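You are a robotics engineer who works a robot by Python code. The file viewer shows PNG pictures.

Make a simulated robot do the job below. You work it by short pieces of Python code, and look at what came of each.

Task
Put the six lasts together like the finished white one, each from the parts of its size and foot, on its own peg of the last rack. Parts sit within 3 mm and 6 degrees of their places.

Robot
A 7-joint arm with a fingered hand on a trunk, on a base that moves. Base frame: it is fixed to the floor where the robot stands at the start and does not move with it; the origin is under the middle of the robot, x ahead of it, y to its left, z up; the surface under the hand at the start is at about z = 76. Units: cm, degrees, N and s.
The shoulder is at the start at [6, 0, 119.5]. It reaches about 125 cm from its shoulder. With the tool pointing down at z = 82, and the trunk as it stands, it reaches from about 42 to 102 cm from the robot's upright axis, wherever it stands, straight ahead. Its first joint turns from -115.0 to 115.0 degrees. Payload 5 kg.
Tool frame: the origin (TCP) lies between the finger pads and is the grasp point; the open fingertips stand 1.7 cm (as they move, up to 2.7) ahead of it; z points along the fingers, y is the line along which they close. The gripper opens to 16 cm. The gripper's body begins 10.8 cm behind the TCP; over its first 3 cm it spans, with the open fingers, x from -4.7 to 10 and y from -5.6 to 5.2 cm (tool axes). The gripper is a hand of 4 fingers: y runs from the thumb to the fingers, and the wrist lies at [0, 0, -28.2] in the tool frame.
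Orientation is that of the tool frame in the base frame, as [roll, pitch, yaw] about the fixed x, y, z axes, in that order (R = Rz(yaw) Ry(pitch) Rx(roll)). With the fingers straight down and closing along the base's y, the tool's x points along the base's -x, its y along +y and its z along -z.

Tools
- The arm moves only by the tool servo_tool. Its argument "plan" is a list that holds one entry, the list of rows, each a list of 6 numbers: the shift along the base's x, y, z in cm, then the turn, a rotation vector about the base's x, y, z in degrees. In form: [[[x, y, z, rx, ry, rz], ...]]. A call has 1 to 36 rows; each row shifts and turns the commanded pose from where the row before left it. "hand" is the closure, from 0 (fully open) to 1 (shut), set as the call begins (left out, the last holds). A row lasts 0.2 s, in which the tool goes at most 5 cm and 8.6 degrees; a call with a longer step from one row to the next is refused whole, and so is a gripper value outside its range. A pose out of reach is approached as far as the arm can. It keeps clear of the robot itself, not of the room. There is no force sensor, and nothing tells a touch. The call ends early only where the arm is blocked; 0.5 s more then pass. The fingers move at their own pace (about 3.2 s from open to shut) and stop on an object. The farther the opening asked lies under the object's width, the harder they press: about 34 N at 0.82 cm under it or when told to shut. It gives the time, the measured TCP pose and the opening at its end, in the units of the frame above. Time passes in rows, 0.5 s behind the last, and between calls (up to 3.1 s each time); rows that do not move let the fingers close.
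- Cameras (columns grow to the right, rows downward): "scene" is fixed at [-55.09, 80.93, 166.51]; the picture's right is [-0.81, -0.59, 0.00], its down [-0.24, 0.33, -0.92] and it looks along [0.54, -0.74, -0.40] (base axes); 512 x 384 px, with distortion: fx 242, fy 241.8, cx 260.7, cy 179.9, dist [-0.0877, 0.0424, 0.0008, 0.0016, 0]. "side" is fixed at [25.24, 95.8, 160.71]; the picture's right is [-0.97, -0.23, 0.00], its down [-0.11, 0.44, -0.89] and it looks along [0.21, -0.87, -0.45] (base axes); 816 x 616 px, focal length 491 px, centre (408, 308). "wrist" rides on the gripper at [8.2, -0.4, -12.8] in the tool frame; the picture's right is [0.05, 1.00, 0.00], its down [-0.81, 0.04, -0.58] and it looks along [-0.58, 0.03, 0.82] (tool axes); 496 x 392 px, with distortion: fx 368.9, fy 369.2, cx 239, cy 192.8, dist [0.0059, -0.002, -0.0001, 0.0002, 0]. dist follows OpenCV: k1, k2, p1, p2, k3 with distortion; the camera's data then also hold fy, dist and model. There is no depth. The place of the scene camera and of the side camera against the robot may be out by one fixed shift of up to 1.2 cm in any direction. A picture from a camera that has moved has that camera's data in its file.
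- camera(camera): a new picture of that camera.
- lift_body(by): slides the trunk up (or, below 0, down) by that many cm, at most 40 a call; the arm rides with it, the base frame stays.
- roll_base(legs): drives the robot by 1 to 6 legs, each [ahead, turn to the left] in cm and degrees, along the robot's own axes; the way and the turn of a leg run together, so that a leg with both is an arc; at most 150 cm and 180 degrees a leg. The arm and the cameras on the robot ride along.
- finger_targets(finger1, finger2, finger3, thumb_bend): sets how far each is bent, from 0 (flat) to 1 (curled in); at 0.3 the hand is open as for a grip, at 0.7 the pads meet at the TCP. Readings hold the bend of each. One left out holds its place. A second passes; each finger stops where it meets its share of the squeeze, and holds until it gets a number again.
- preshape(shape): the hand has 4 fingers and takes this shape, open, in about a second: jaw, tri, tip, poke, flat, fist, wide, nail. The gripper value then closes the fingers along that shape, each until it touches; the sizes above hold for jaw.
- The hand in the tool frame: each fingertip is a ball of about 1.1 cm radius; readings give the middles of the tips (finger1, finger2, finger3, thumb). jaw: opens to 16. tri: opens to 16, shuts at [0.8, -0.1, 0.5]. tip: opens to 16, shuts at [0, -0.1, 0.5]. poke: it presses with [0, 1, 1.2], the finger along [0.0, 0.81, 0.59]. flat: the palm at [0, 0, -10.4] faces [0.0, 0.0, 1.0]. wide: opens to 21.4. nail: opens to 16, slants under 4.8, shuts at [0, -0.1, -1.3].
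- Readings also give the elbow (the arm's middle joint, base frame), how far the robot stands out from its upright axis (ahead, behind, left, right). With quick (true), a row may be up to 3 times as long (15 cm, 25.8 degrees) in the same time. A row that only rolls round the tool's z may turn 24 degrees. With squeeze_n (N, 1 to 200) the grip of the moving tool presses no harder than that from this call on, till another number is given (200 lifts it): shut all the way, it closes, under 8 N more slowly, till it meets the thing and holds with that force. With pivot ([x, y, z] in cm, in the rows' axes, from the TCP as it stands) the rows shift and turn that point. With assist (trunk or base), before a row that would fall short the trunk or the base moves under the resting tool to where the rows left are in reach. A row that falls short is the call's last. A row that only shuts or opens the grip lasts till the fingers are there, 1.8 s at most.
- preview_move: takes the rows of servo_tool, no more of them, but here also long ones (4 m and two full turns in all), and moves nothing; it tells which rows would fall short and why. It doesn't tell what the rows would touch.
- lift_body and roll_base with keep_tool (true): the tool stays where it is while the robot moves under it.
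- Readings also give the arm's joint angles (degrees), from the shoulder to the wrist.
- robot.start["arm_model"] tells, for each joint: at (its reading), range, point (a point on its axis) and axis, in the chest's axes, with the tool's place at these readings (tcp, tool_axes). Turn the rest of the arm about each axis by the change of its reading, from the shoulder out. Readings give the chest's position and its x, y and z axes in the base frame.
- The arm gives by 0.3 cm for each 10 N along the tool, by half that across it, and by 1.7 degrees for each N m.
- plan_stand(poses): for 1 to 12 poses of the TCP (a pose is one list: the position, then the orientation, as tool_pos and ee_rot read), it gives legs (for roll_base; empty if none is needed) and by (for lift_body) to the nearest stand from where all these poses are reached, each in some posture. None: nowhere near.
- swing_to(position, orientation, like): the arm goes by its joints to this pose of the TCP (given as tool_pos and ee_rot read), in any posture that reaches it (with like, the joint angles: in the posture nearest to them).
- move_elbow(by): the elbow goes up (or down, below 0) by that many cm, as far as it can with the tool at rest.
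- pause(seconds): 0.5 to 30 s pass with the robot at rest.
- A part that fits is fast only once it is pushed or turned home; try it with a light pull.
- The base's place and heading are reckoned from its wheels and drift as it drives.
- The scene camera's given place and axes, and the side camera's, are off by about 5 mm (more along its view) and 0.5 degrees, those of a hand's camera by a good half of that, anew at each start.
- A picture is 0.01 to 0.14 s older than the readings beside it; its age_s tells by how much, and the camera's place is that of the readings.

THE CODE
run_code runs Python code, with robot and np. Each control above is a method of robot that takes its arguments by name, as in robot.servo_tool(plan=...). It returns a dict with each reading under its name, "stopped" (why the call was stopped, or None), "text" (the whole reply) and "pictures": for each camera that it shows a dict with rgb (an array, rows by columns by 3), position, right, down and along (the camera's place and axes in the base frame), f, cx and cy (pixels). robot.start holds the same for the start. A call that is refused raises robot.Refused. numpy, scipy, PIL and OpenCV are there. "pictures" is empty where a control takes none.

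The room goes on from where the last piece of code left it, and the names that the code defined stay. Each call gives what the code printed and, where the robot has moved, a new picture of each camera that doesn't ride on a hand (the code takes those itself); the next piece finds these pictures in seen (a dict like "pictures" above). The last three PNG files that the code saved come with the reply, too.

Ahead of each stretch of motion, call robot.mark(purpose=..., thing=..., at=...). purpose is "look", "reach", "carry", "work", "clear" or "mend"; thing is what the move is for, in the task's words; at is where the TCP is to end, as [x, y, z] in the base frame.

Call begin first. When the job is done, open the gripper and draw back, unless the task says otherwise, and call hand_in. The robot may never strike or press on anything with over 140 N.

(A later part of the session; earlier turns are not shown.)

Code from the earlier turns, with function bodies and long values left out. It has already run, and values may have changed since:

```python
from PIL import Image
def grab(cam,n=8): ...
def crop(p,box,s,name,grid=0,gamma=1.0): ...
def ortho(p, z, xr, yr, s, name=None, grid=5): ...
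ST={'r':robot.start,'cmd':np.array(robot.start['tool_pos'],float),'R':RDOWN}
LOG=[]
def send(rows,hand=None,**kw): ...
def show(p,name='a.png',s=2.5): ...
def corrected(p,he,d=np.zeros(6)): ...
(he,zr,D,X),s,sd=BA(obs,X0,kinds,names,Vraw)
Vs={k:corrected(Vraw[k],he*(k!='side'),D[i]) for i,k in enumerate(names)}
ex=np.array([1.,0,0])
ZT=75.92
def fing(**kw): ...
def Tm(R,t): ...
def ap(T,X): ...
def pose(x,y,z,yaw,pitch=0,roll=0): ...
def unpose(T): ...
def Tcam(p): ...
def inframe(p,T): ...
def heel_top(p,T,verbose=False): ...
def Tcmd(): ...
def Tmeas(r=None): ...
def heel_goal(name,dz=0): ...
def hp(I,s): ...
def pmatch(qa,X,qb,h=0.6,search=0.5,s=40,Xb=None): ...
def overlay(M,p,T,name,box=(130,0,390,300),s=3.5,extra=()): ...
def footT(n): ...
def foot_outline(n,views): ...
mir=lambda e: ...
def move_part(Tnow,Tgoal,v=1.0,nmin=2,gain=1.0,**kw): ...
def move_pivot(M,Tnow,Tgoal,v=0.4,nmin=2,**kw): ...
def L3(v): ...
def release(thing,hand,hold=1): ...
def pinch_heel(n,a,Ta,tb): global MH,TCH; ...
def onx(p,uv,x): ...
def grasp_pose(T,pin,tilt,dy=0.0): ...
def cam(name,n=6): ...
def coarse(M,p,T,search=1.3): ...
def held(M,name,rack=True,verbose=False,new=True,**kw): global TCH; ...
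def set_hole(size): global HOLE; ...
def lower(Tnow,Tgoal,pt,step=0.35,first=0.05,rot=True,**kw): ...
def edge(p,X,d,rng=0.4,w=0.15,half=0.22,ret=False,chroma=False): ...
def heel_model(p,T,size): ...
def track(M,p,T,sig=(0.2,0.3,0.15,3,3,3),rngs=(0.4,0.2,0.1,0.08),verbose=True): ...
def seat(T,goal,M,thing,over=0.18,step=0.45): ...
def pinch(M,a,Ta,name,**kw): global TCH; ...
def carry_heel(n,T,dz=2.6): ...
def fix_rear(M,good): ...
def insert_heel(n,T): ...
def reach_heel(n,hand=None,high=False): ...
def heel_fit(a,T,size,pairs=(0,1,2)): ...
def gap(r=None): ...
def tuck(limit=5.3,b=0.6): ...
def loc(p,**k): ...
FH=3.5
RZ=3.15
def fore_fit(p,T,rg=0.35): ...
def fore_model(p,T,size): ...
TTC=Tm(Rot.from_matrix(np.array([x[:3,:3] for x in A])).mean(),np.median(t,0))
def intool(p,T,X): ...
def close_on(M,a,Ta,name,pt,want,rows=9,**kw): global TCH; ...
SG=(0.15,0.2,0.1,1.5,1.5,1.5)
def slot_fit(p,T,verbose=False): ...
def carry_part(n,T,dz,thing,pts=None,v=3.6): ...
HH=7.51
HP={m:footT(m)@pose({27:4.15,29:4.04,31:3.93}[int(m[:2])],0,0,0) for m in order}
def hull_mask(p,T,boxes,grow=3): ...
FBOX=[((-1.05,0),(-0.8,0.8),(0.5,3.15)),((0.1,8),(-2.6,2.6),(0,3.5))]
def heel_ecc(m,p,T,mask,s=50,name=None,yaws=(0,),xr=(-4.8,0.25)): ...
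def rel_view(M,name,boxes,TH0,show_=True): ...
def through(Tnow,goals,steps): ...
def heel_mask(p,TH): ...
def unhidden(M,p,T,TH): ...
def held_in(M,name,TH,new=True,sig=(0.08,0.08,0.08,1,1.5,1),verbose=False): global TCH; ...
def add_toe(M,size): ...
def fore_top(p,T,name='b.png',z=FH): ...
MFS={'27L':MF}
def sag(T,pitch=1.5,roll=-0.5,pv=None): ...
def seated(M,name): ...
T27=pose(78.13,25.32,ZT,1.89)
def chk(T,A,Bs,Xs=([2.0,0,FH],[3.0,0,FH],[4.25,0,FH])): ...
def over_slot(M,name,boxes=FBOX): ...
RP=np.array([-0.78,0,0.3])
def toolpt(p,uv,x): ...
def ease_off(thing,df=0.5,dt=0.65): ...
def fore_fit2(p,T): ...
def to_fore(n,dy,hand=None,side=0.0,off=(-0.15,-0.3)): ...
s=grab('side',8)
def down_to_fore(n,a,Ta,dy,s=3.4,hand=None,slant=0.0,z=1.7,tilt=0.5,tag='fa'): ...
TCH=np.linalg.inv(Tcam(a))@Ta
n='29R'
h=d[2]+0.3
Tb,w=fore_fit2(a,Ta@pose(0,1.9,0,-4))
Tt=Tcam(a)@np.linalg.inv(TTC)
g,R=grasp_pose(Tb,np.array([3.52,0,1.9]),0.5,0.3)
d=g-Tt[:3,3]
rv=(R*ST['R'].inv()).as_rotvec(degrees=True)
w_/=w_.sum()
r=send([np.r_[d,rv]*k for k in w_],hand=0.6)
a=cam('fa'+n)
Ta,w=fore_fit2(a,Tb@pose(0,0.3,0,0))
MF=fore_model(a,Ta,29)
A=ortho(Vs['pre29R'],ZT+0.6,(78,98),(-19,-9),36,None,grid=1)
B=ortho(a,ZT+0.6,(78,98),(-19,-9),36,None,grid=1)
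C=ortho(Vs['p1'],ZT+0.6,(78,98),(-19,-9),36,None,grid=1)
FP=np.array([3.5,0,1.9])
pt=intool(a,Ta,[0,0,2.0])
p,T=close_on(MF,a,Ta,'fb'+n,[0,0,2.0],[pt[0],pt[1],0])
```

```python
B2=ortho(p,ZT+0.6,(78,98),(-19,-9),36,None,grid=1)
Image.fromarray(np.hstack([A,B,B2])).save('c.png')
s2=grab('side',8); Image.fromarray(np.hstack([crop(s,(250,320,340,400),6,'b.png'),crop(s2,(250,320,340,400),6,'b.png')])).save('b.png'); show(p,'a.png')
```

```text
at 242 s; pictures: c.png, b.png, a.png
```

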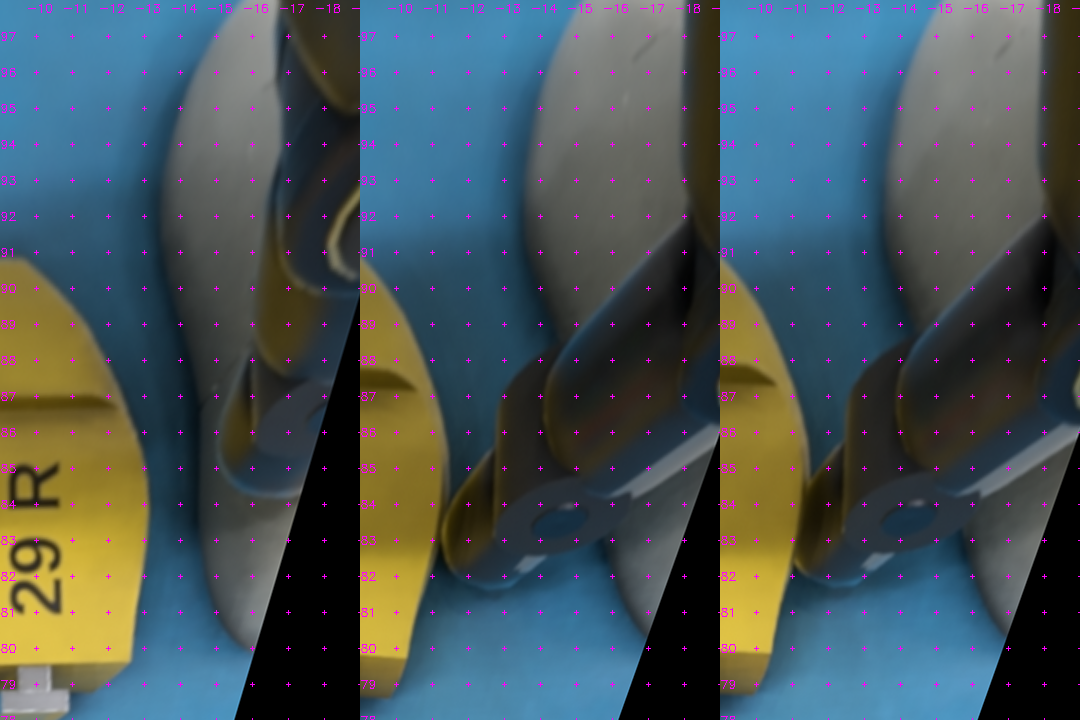

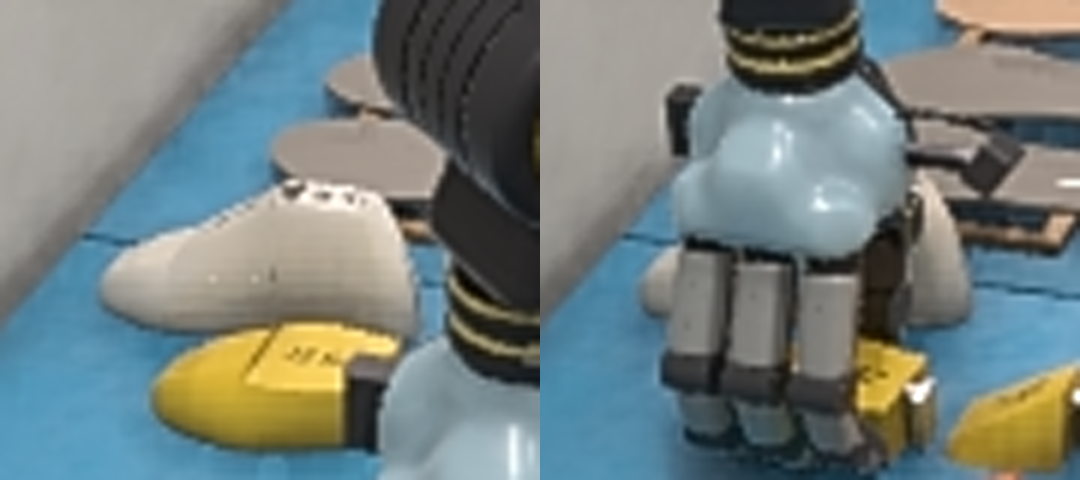

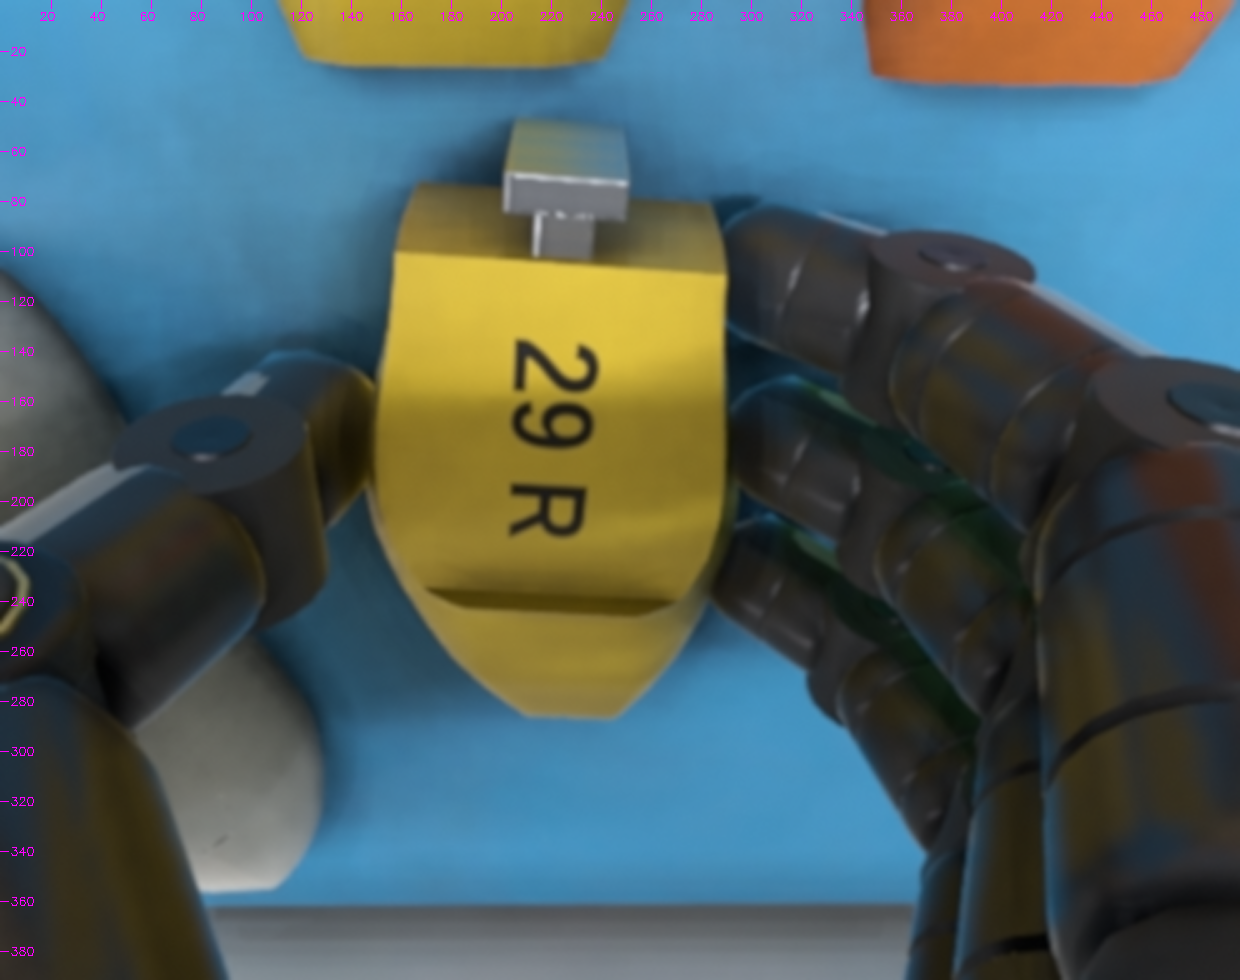

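```python
G=HP[n]@np.linalg.inv(T)@Tcmd()
robot.mark(purpose='carry',thing='forepart 29 R',at=L3(G[:3,3]))
r=send([[0,0.05,0.4,0,0,0],[0,0.2,0.9,0,0,0],[0,0.3,1.1,0,0,0],[0,0.2,0.6,0,0,0]]); print(r['fingertips'])
old=TCH.copy(); p,T=held(MF,'fb3'+n,rack=False,sig=SG); print(MF['fit'])
dd=unpose(np.linalg.inv(old)@TCH); print(dd)
assert MF['fit'][0]==3 and abs(dd[4])<1.6 and abs(dd[5])<1.5
carry_part(n,T,HH+0.55,'forepart 29 R',v=3.0)
p,T,TH=over_slot(MF,'fc'+n)
```

```text
t 243.0 pos [82.24, -6.18, 81.44] err [ 0.15  0.03 -0.08] rerr [ 0.4  -0.01  0.02] w 5.47 bend [0.63, 0.6, 0.59, 0.52]  
[[3.01, 2.53, 0.71], [0.03, 3.09, 0.57], [-3.0, 3.19, 0.55], [0.0, -4.71, 0.41]]
part [78.8  -6.99 79.08 -3.07  0.42 -0.53] in-hand change [-0.  0.  0.] [ 0.04  0.35 -0.01]
(3, 0.2763034414002157)
[-0.02 -0.    0.02  0.04  0.35 -0.01]
t 246.1 pos [58.45, 4.77, 87.88] err [ 0.09  0.14 -0.03] rerr [ 0.07  0.14 -0.01] w 5.47 bend [0.63, 0.6, 0.59, 0.52]  
[[3.01, 2.53, 0.71], [0.03, 3.09, 0.57], [-3.0, 3.19, 0.55], [0.0, -4.71, 0.41]]
loc: few 1
part [55.1   3.79 85.35  1.12  0.13 -0.1 ] in-hand change [ 0.01  0.   -0.  ] [0.02 0.04 0.05]
part [55.1   3.79 85.35  1.12  0.13 -0.1 ] in-hand change [ 0.  0. -0.] [ 0. -0.  0.]
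(3, 0.2843290660674591)
heel 29R vs nominal [0.08 0.16 0.7 ] ncc 0.96 area 3.0
rel [-0.14 -0.    7.97 -0.75  0.13 -0.1 ]
at 246 s; pictures: scene, side, b.png
```

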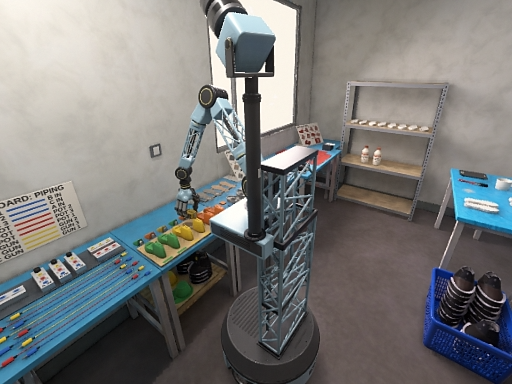

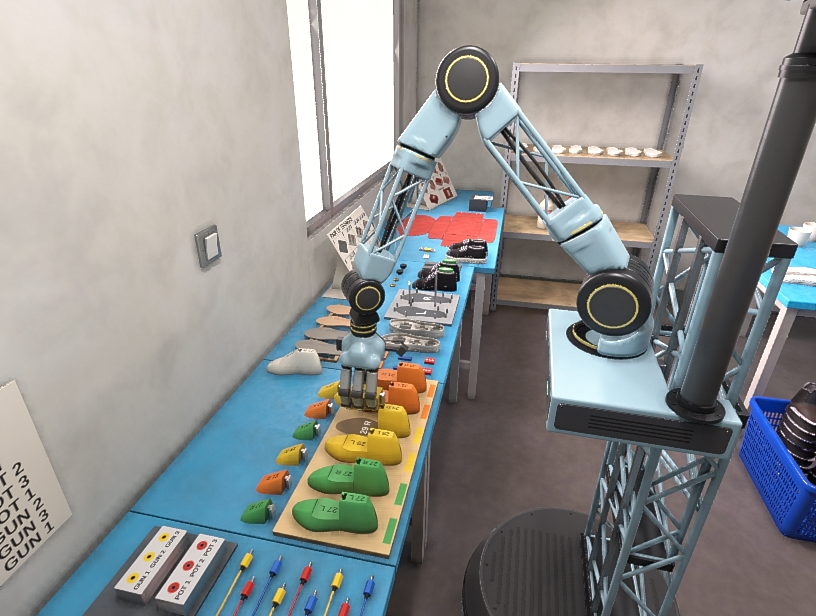

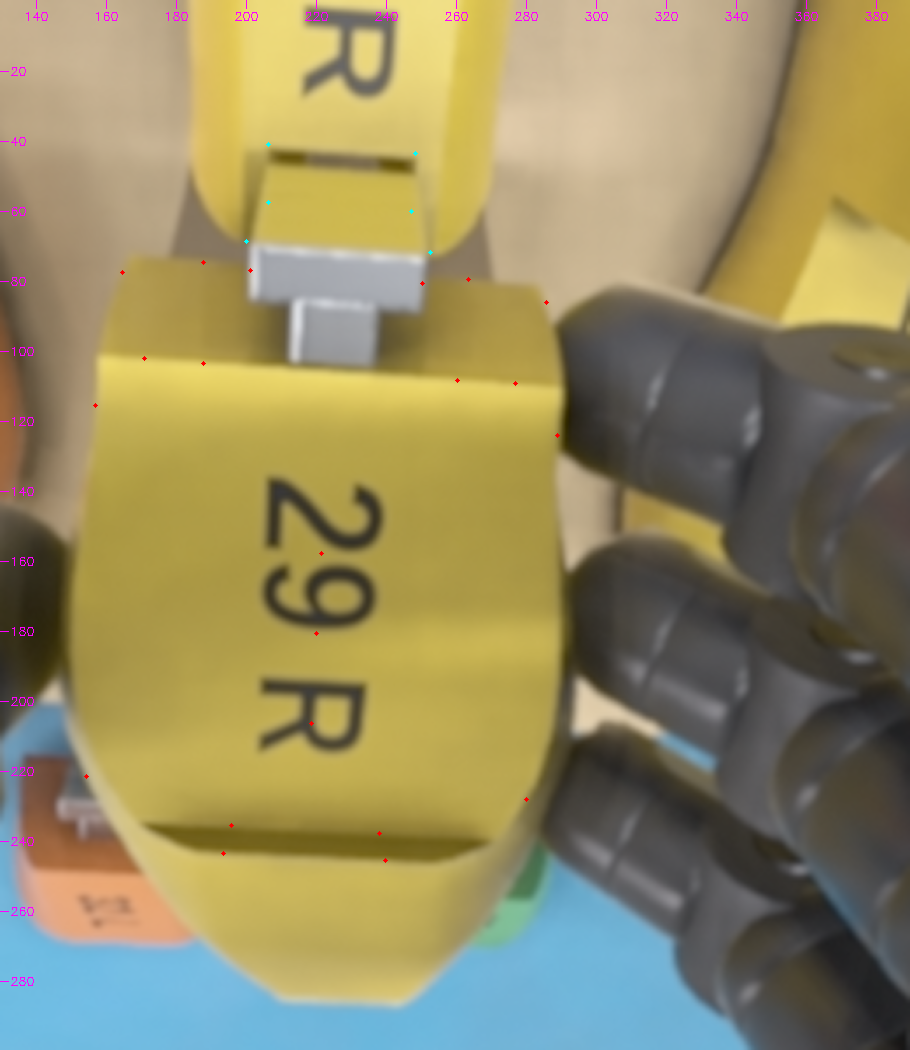

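```python
robot.mark(purpose='work',thing='forepart 29 R',at=L3(ST['cmd']-[0,0,HH+0.5]))
lower(T,TH@pose(0.03,0.0,HH-1.1,0),RP,step=0.3,rot=False)
p,T,TH,e=rel_view(MF,'fe'+n,FBOX,TH)
```

```text
shift [ 0.17 -0.   -1.57] turn [0. 0. 0.]
t 247.9 pos [58.62, 4.59, 86.23] err [ 0.1  -0.04 -0.12] rerr [-0.03  0.13 -0.12] w 5.46 bend [0.63, 0.6, 0.59, 0.52]  
loc: few 1
part [55.31  3.6  83.73  1.16 -0.03 -0.25] in-hand change [ 0.02  0.   -0.02] [ 0.   -0.15  0.04]
heel 29R vs nominal [0.1  0.02 0.38] ncc 0.97 area 2.9
rel [ 0.06 -0.06  6.35 -0.39 -0.03 -0.25] fit (3, 0.4525527241507554)
at 248 s; pictures: scene, side, b.png
```

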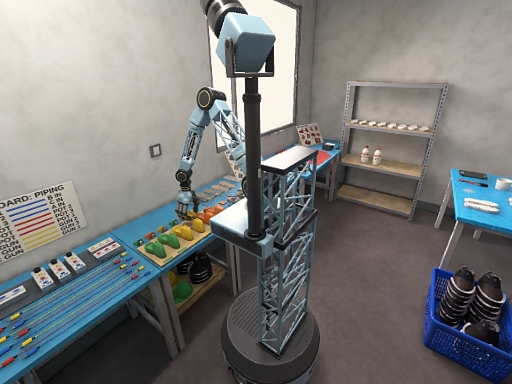

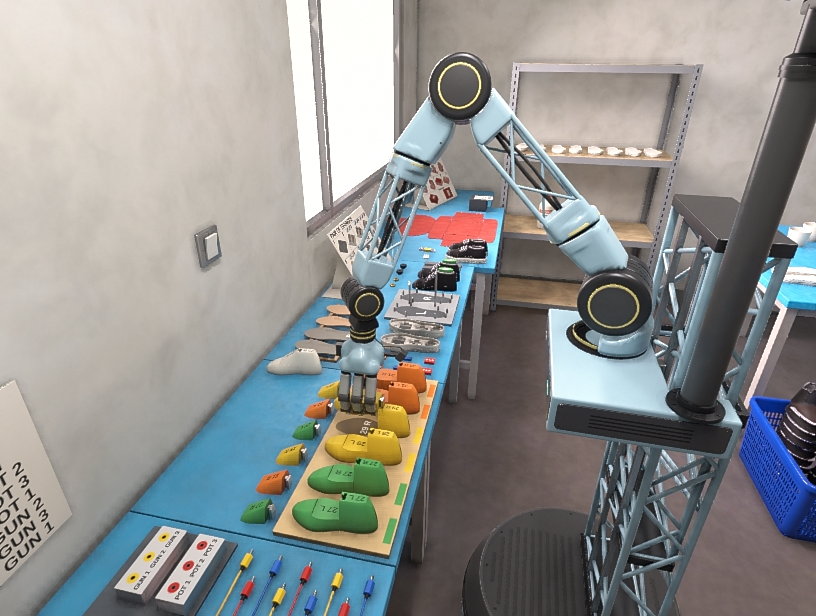

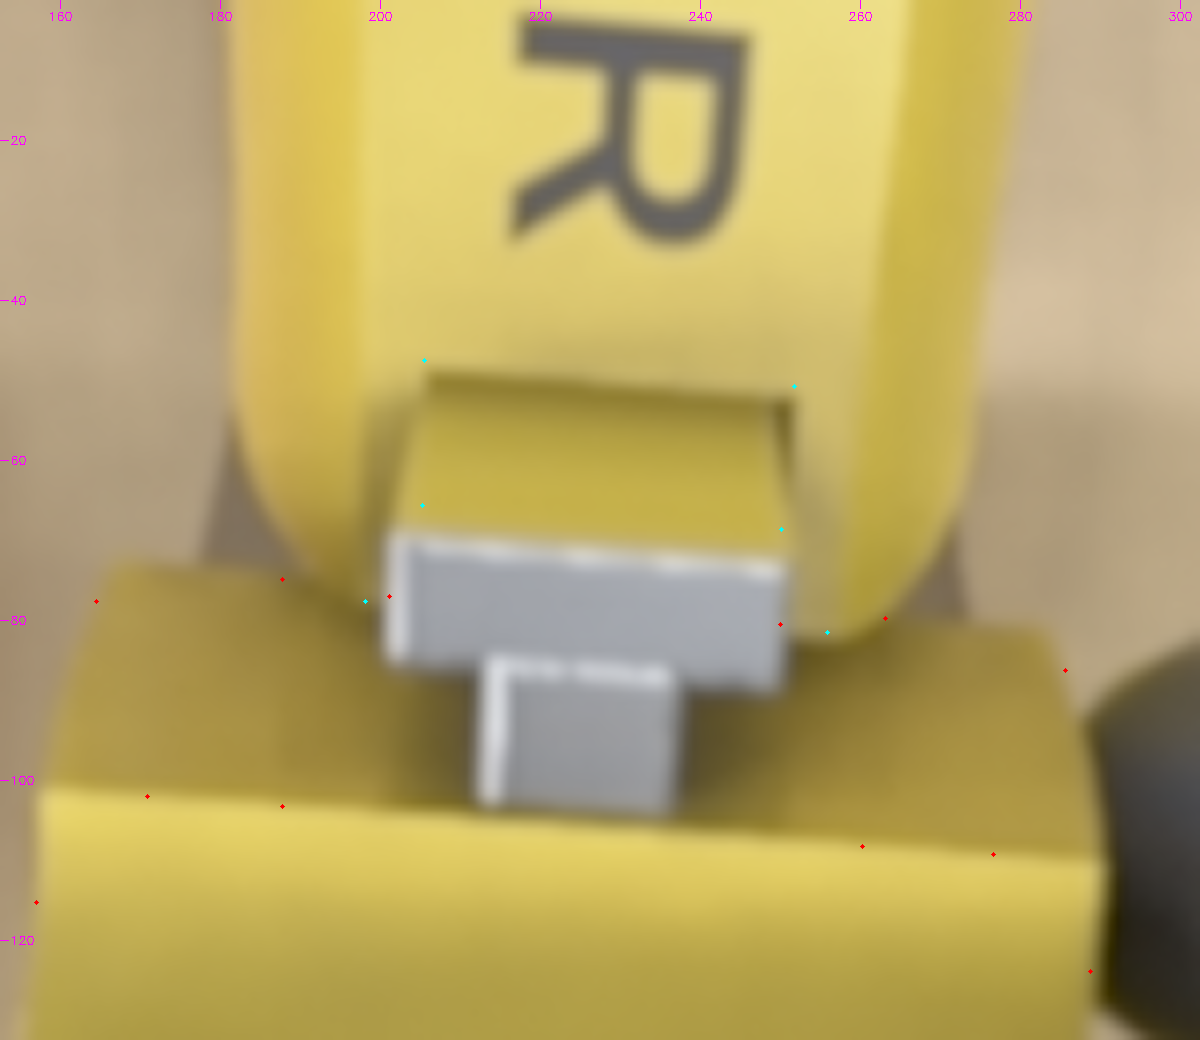

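```python
print(unpose(np.linalg.inv(HP[n])@T))
through(T,[HP[n]@pose(.12,-0.02,4.6,0),HP[n]@pose(.1,-0.02,0.6,0),HP[n]@pose(.1,-0.02,-0.25,0)],[3,6,3])
p,TH=seated(MF,'ff'+n); show(p,'a.png'); print(ST['r']['fingertips'])
```

```text
[ 0.16 -0.04  6.35 -0.01 -0.03 -0.25]
t 250.7 pos [58.63, 4.71, 79.81] err [0.16 0.07 0.06] rerr [ 0.04 -0.09  0.18] w 5.47 bend [0.63, 0.6, 0.59, 0.52]  
loc 7 [ 0.03  0.13  0.1   0.07 -0.06  0.02] rms px 0.09
heel 29R vs nominal [-0.01  0.23  0.61] ncc 0.95 area 6.1
part by hand [ 0.09 -0.02 -0.02 -0.37 -0.14  0.17]
[[3.01, 2.53, 0.71], [0.03, 3.09, 0.57], [-3.0, 3.19, 0.55], [0.0, -4.71, 0.41]]
at 251 s; pictures: scene, side, b.png, a.png
```

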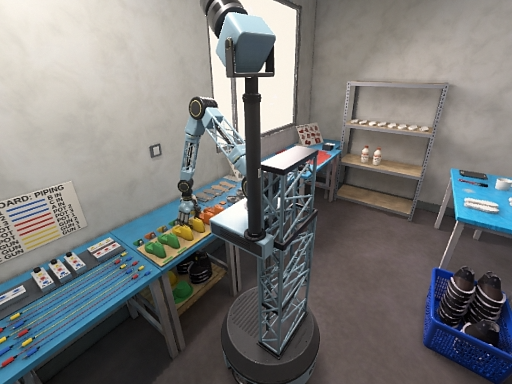

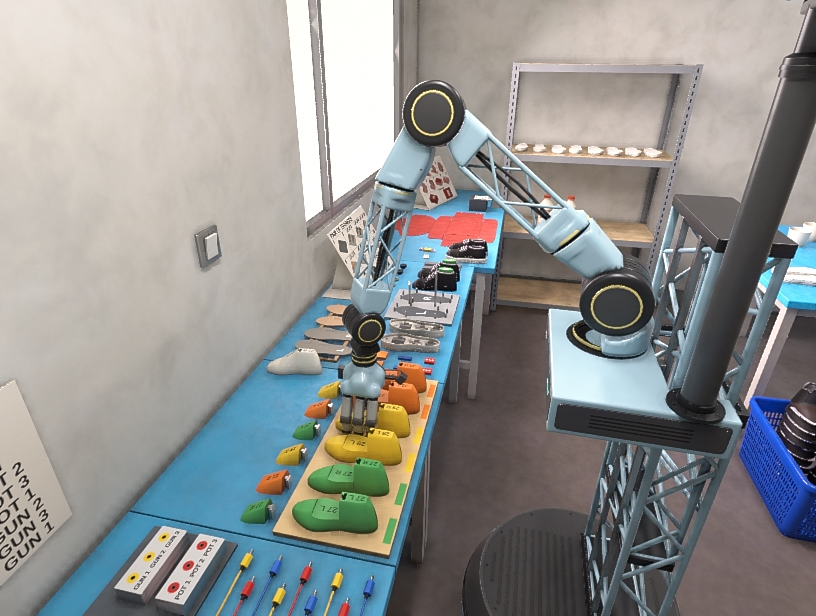

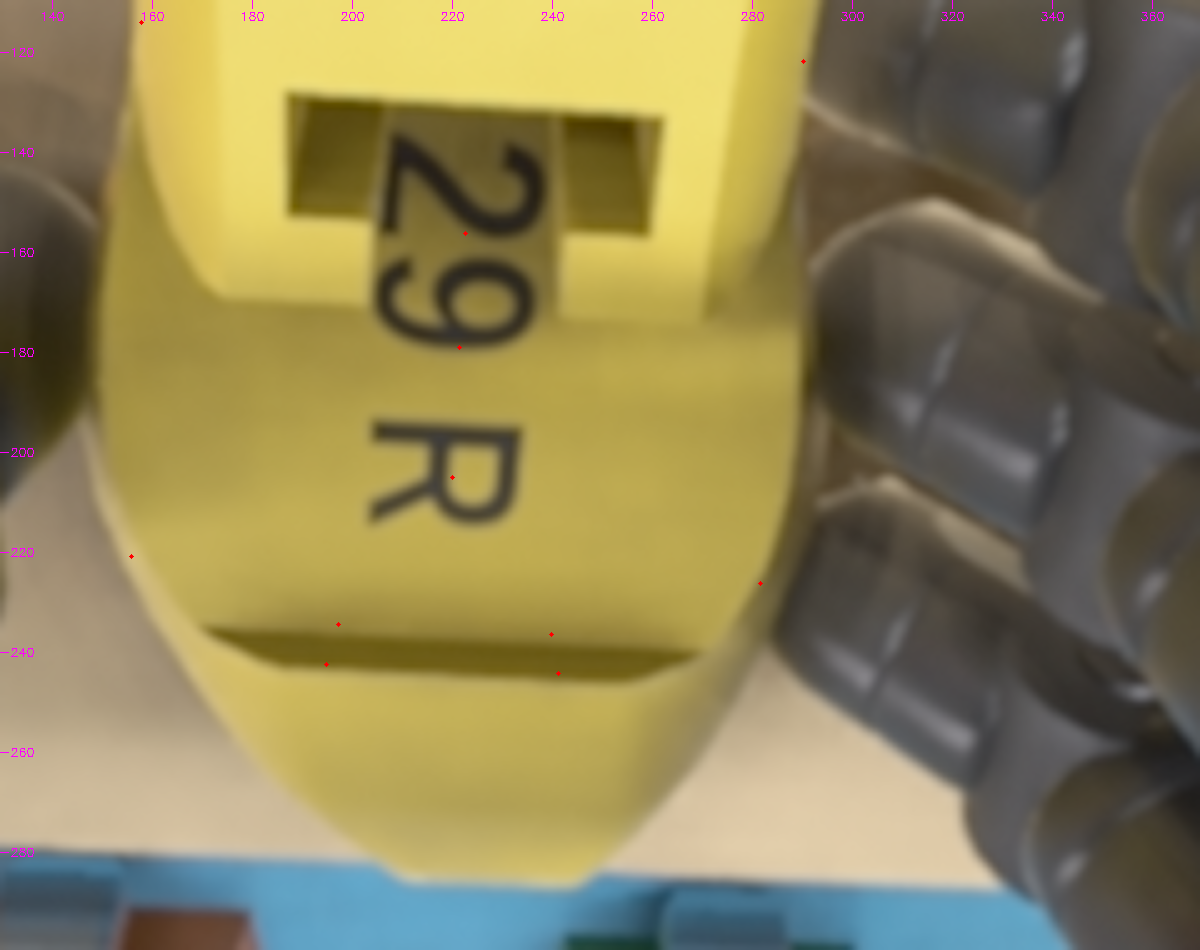

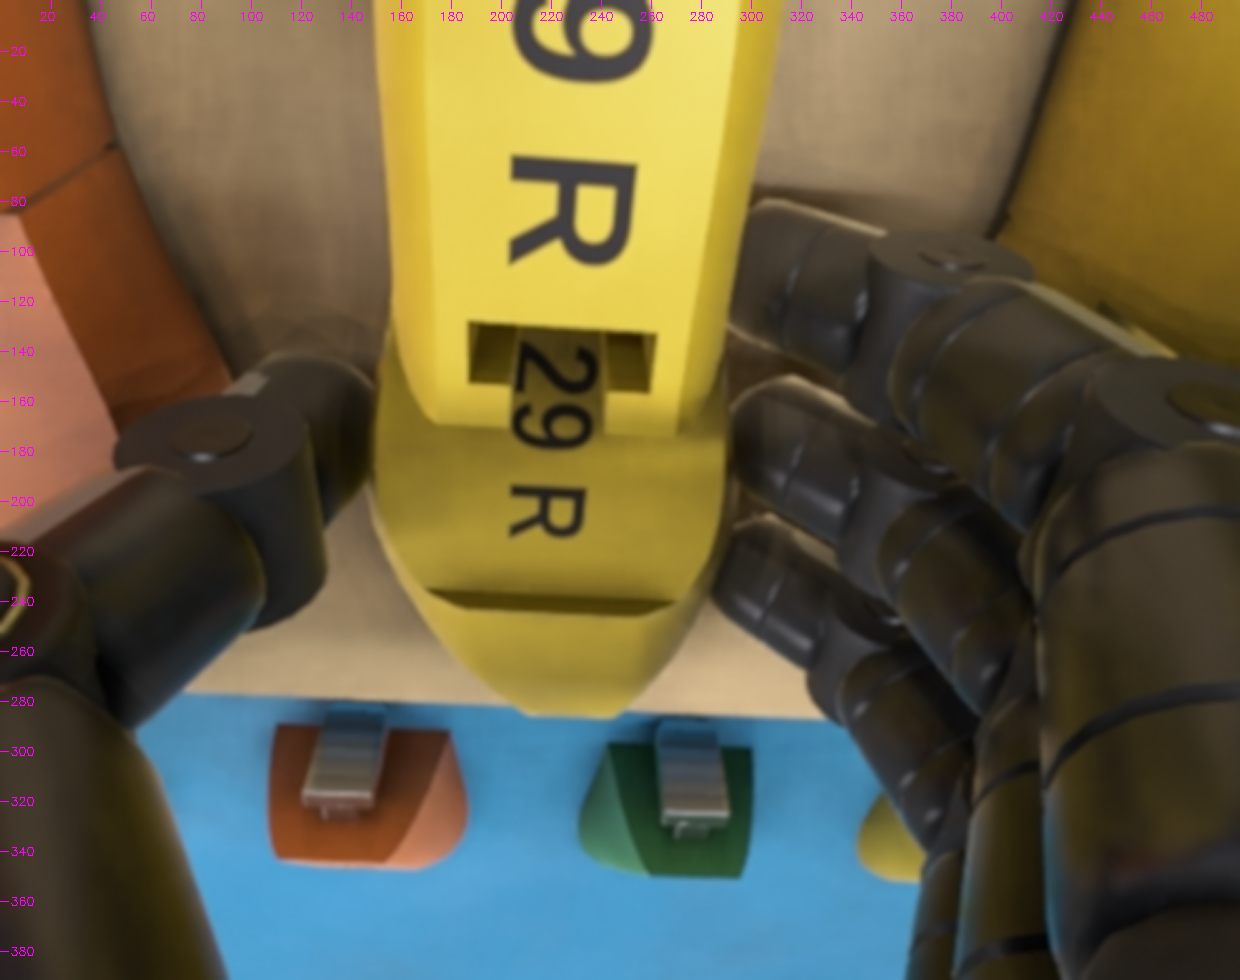

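```python
r=ease_off('forepart 29 R',0.42,0.58)
p,TH=seated(MF,'relF'+n)
s=grab('side',8); crop(s,(230,370,350,540),7,'a.png',20)
ims=[ortho(Vs[k],ZT,(66,82),(-14,38),22,None,grid=2) for k in ('p4','p3','p2')]
Image.fromarray(np.vstack(ims)).save('c.png')
```

```text
[0.6074999999999999, 0.5794999999999999, 0.5745] 0.5005000000000001
t 252.0 pos [58.53, 4.63, 79.68] rot [179.2, 1.0, -177.1] w 7.31 bend [0.6, 0.57, 0.57, 0.5] tips [[3.09, 2.97, 0.73], [-0.04, 3.63, 0.64], [-2.97, 3.73, 0.55], [0.0, -5.25, 0.44]] 
loc 6 [ 0.02 -0.    0.02  0.06 -0.02 -0.05] rms px 0.10
heel 29R vs nominal [ 0.04 -0.07  0.61] ncc 0.95 area 6.1
part by hand [ 0.09 -0.03 -0.16 -0.49 -0.06  0.05]
at 252 s; pictures: scene, side, b.png, a.png, c.png
```

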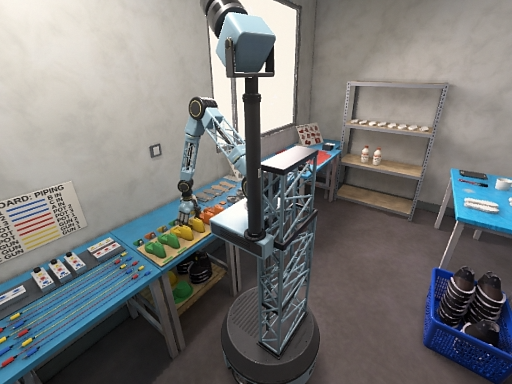

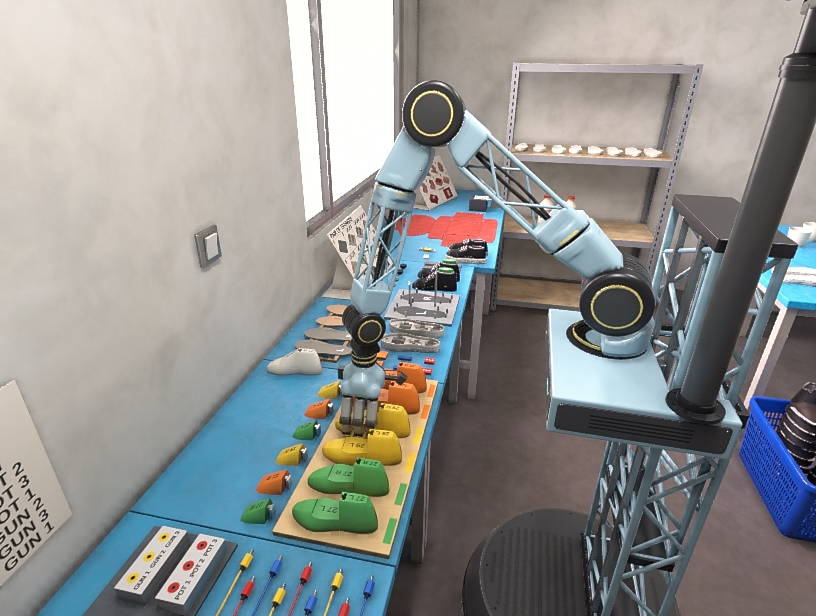

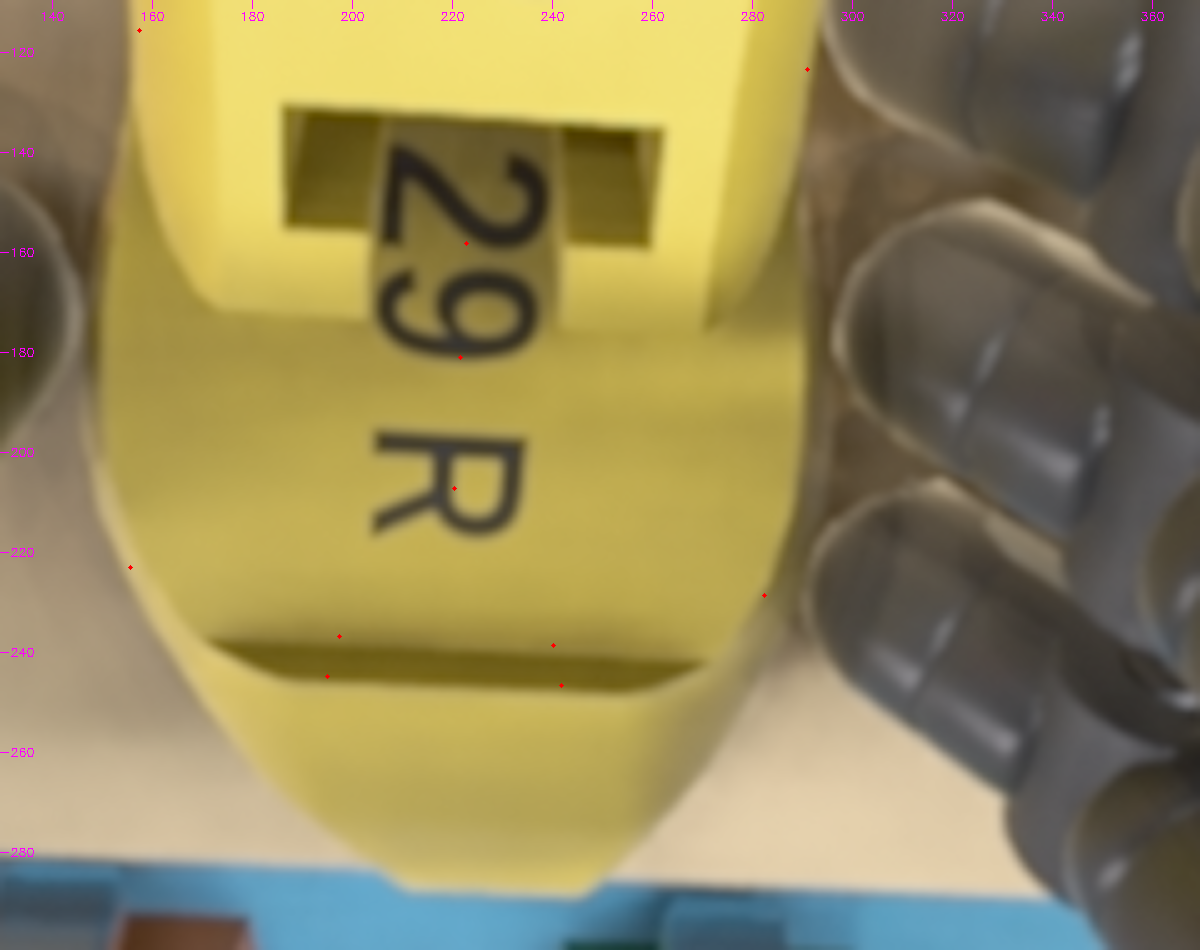

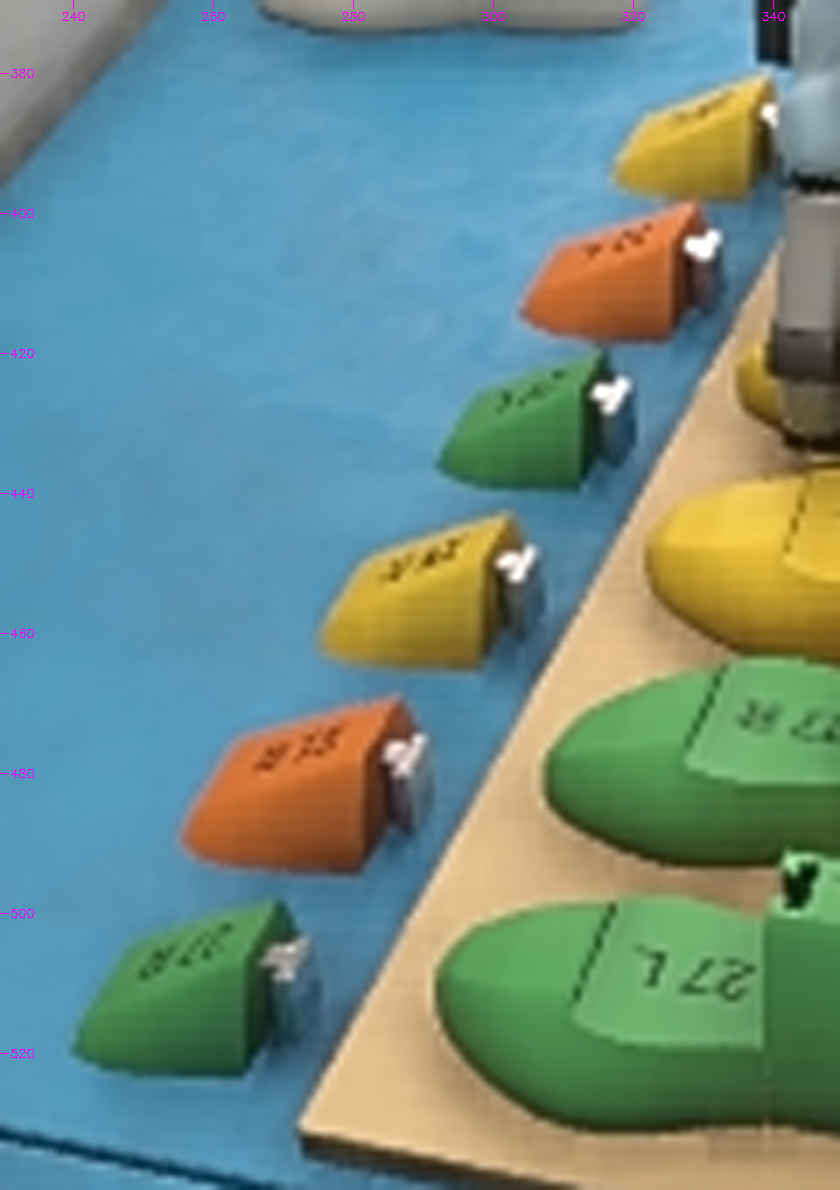

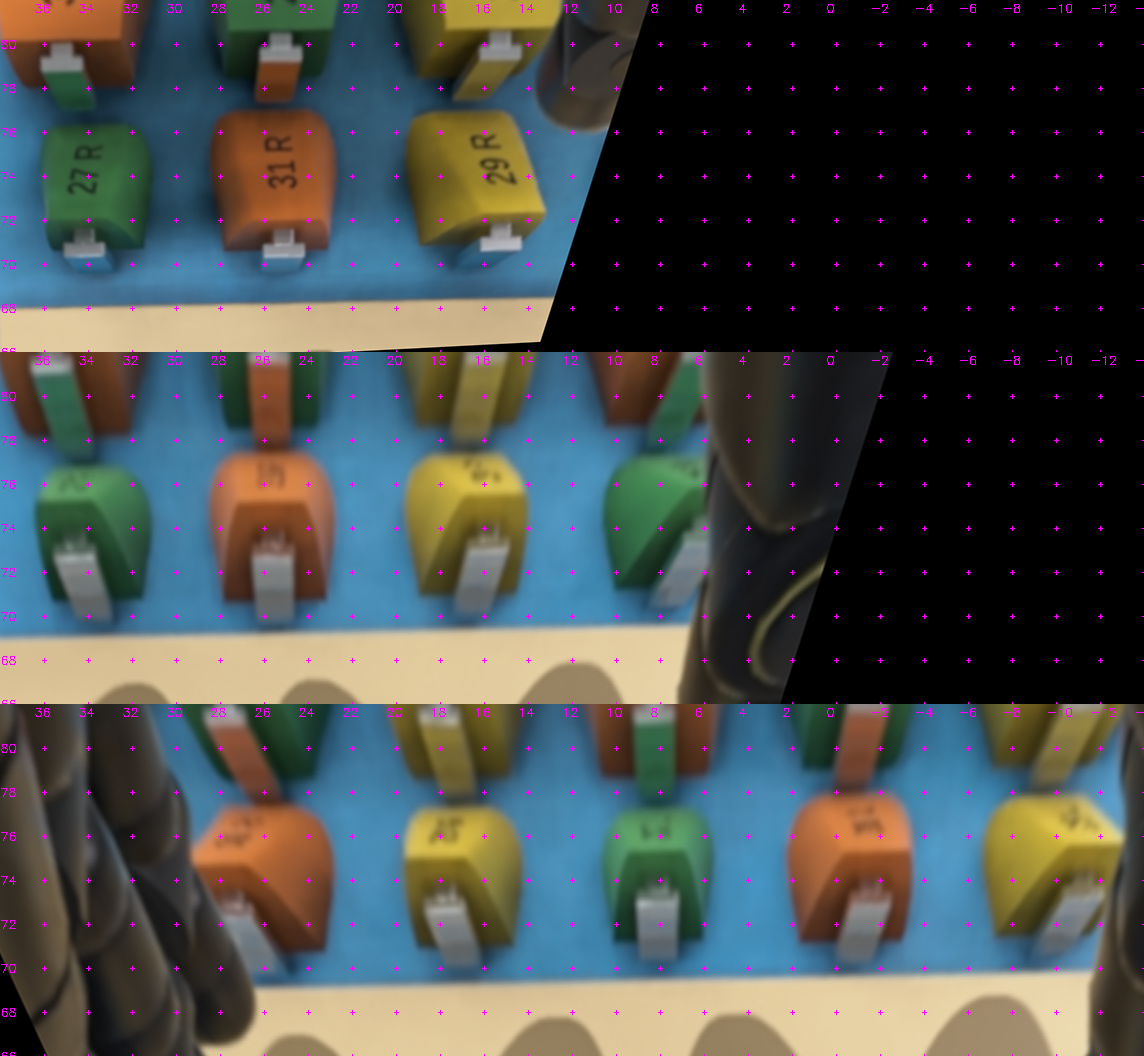

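```python
last=None
for c,R,r in LOG:
    if r.get('shape')=='tip' or (last=='tip'):
        print(r['t'],r['shape'],np.round(c,1).tolist(),r['grip_width'],r['bend'],r['fingertips'])
    last=r.get('shape')
print(robot.start['text'][:200])
```

```text
51.9 tip [56.3, -6.1, 81.2] 7.14 [0.01, 0.52, 0.01, 0.52] [[2.97, 12.49, -1.52], [-0.01, 4.58, 0.66], [-2.96, 12.48, -1.48], [0.01, -4.94, 0.39]]
54.0 tip [56.3, -6.1, 81.2] 4.09 [0.13, 0.6, 0.13, 0.6] [[3.03, 11.26, -0.41], [0.09, 3.03, 0.62], [-3.06, 11.19, -0.41], [0.04, -3.28, 0.44]]
55.2 tip [56.5, -6.1, 84.0] 4.09 [0.27, 0.6, 0.27, 0.6] [[2.99, 9.54, 0.54], [0.09, 3.03, 0.62], [-3.04, 9.56, 0.46], [0.04, -3.28, 0.44]]
56.9 tip [51.5, -5.7, 83.7] 4.09 [0.27, 0.6, 0.27, 0.6] [[3.05, 9.45, 0.56], [0.09, 3.03, 0.62], [-3.04, 9.56, 0.46], [0.04, -3.28, 0.44]]
58.3 tip [51.6, -5.8, 82.5] 4.08 [0.27, 0.6, 0.27, 0.6] [[3.05, 9.45, 0.56], [0.09, 3.03, 0.62], [-3.04, 9.56, 0.46], [0.04, -3.28, 0.44]]
59.3 tip [51.6, -5.7, 81.0] 4.09 [0.27, 0.6, 0.27, 0.6] [[3.05, 9.45, 0.56], [0.09, 3.03, 0.62], [-3.04, 9.56, 0.46], [-0.04, -3.16, 0.4]]
61.0 tip [51.6, -5.7, 81.0] 6.43 [0.03, 0.54, 0.01, 0.54] [[2.99, 12.2, -1.2], [0.02, 4.23, 0.57], [-2.95, 12.52, -1.57], [-0.01, -4.47, 0.36]]
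65.3 tip [94.5, 17.3, 79.7] 6.44 [0.03, 0.54, 0.01, 0.54] [[2.99, 12.2, -1.2], [0.02, 4.23, 0.57], [-2.95, 12.52, -1.57], [-0.01, -4.47, 0.36]]
68.2 tip [94.5, 17.3, 79.7] 3.66 [0.25, 0.61, 0.24, 0.62] [[3.04, 9.63, 0.36], [-0.04, 2.74, 0.5], [-2.99, 9.75, 0.3], [0.04, -2.78, 0.39]]
72.7 tip [51.2, 22.7, 83.6] 3.66 [0.27, 0.61, 0.26, 0.62] [[2.93, 9.45, 0.36], [-0.04, 2.74, 0.5], [-3.02, 9.64, 0.35], [0.04, -2.78, 0.39]]
74.1 tip [51.4, 22.7, 82.3] 3.66 [0.27, 0.61, 0.26, 0.62] [[2.93, 9.45, 0.36], [-0.04, 2.74, 0.5], [-3.02, 9.64, 0.35], [0.04, -2.78, 0.39]]
75.0 tip [51.4, 22.7, 80.8] 3.67 [0.27, 0.61, 0.26, 0.62] [[2.93, 9.45, 0.36], [-0.04, 2.94, 0.39], [-3.02, 9.64, 0.35], [-0.05, -2.84, 0.25]]
76.7 tip [51.4, 22.7, 80.8] 6.41 [0.02, 0.54, 0.02, 0.54] [[2.97, 12.45, -1.33], [-0.01, 4.24, 0.67], [-2.95, 12.5, -1.51], [0.04, -4.45, 0.42]]
80.8 tip [94.6, 8.6, 79.7] 6.41 [0.01, 0.54, 0.02, 0.54] [[2.97, 12.45, -1.33], [0.03, 4.22, 0.65], [-2.95, 12.5, -1.51], [0.04, -4.45, 0.42]]
83.4 tip [94.6, 8.6, 79.7] 3.91 [0.25, 0.6, 0.24, 0.61] [[3.01, 9.67, 0.42], [0.0, 3.03, 0.55], [-2.99, 9.8, 0.3], [-0.01, -2.91, 0.25]]
88.7 fingers [56.2, 3.8, 86.3] 8.42 [0.42, 0.6, 0.41, 0.61] [[2.95, 6.48, 1.19], [0.0, 3.03, 0.55], [-3.03, 6.69, 1.13], [-0.01, -2.91, 0.25]]
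99.5 tip [94.9, -0.0, 79.7] 6.46 [0.01, 0.54, 0.02, 0.54] [[3.03, 12.42, -1.37], [-0.07, 4.17, 0.6], [-2.98, 12.42, -1.38], [0.02, -4.46, 0.4]]
101.6 tip [94.9, -0.0, 79.7] 3.59 [0.16, 0.62, 0.16, 0.61] [[2.97, 10.91, -0.33], [-0.09, 2.72, 0.57], [-2.94, 10.78, -0.29], [-0.07, -2.97, 0.38]]
106.2 tip [51.2, 32.4, 83.8] 3.59 [0.27, 0.62, 0.27, 0.61] [[2.97, 9.47, 0.38], [-0.09, 2.72, 0.57], [-3.02, 9.38, 0.35], [-0.07, -2.97, 0.38]]
107.6 tip [51.2, 32.1, 82.4] 3.63 [0.27, 0.62, 0.27, 0.61] [[2.97, 9.47, 0.38], [-0.09, 2.72, 0.57], [-3.02, 9.38, 0.35], [-0.02, -2.9, 0.3]]
108.7 tip [51.2, 32.2, 80.8] 3.63 [0.27, 0.62, 0.27, 0.61] [[2.97, 9.47, 0.38], [-0.09, 2.72, 0.57], [-3.02, 9.38, 0.35], [-0.02, -2.9, 0.3]]
110.4 tip [51.2, 32.2, 80.8] 6.32 [0.02, 0.54, 0.02, 0.54] [[2.97, 12.37, -1.31], [0.04, 4.17, 0.69], [-3.02, 12.39, -1.46], [0.0, -4.39, 0.45]]
115.3 tip [95.0, -8.8, 79.7] 6.33 [0.02, 0.54, 0.02, 0.54] [[2.97, 12.24, -1.31], [0.04, 4.17, 0.69], [-3.02, 12.39, -1.46], [0.0, -4.39, 0.45]]
116.2 tip [94.8, -9.0, 79.7] 4.69 [0.03, 0.58, 0.02, 0.58] [[2.94, 12.14, -1.22], [0.01, 3.36, 0.7], [-3.02, 12.39, -1.46], [0.05, -3.7, 0.4]]
119.6 tip [94.8, -9.0, 79.7] 4.14 [0.06, 0.6, 0.07, 0.59] [[3.05, 11.96, -1.08], [0.01, 3.06, 0.56], [-3.07, 11.9, -1.08], [0.06, -3.42, 0.47]]
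120.3 tip [94.8, -9.0, 79.7] 4.07 [0.22, 0.6, 0.22, 0.6] [[2.94, 10.11, 0.16], [0.01, 3.06, 0.56], [-3.01, 9.97, 0.24], [0.01, -3.32, 0.42]]
124.0 tip [54.6, -15.4, 87.4] 4.11 [0.26, 0.6, 0.24, 0.6] [[3.03, 9.61, 0.48], [0.01, 3.06, 0.56], [-2.97, 9.64, 0.41], [0.01, -3.32, 0.42]]
127.6 fingers [51.6, -15.0, 83.7] 6.7 [0.53, 0.6, 0.51, 0.6] [[2.96, 4.34, 1.19], [0.01, 3.06, 0.56], [-3.02, 4.48, 1.29], [0.01, -3.32, 0.42]]
t: 0.0
tool_pos: [63.53, -29.13, 102.67]
ee_rot: [-179.9, 0.0, -179.9]
grip_width: 15.98
shape: jaw
bend: [0.3, 0.3, 0.3, 0.3]
fingertips: [[3.01, 9.02, 0.64], [-0.01, 9.02, 0.71], [-3.05, 8.99, 0.62]
at 252 s; pictures: none, as the robot has not moved
```

```python
sc=corrected(grab('side',8),np.zeros(3),D[-1])
A=ortho(sc,ZT+0.3,(58,86),(28,56),20,None,grid=2); B=ortho(Vs['p4'],ZT+0.3,(58,86),(28,56),20,None,grid=2)
Image.fromarray(np.hstack([A,B])).save('a.png')
# rails of the insteps, from the pictures taken at the rack
for k in ('relF27L','relF27R','relF29L','relF29R','relF31L','relF31R'): print(k,Vs[k]['position'])
ims=[ortho(Vs[k],ZT,(67,74),(y-9,y+9),32,None,grid=1) for k,y in (('relF27L',31),('relF27R',21),('relF29L',13),('relF29R',3),('relF31L',-5),('relF31R',-13))]
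Image.fromarray(np.vstack([np.hstack(ims[i:i+2]) for i in (0,2,4)])).save('b.png')
for k,T0 in (('fa27L',T27),('fa29R',pose(78.73,-7.51,ZT,-4.22)),('fa31R',pose(78.45,8.21,ZT,0.24)),('fa29L',pose(78.29,16.61,ZT,1.72))):
    T_,w=fore_fit2(Vs[k],T0); q=inframe(Vs[k],T_)
    print(k,round(w,3),'rear',[round(edge(q,[-1.05,y,RZ],ex,0.15,0.15,0.1)[0],3) for y in(-0.45,0.45)],'front',[round(edge(q,[-0.55,y,RZ],ex,0.12,0.1,0.1)[0],3) for y in(-0.62,0.62)],'railbottom',round(edge(q,[-1.05,0,0.3],ex,0.3,0.3,0.1)[0],3),'facebottom',[round(edge(q,[0.2,y,0],ex,0.3,0.15,0.1)[0],3) for y in(-1.4,1.4)])
```

```text
relF27L [49.26 31.61 92.27]
relF27R [50.3  22.31 91.88]
relF29L [48.81 12.86 91.52]
relF29R [50.33  3.4  92.25]
relF31L [49.06 -6.71 91.42]
relF31R [ 49.18 -16.33  91.89]
fa27L 1.605 rear [np.float64(-1.035), np.float64(-1.037)] front [np.float64(-0.52), np.float64(-0.52)] railbottom -0.915 facebottom [np.float64(0.239), np.float64(0.255)]
fa29R 1.594 rear [np.float64(-1.05), np.float64(-1.043)] front [np.float64(-0.528), np.float64(-0.522)] railbottom -0.986 facebottom [np.float64(0.27), np.float64(0.228)]
fa31R 1.622 rear [np.float64(-1.053), np.float64(-1.051)] front [np.float64(-0.52), np.float64(-0.525)] railbottom -1.1 facebottom [np.float64(0.235), np.float64(0.219)]
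fa29L 1.613 rear [np.float64(-0.957), np.float64(-0.96)] front [np.float64(-0.527), np.float64(-0.524)] railbottom -0.866 facebottom [np.float64(0.262), np.float64(0.238)]
at 252 s; pictures: a.png, b.png
```

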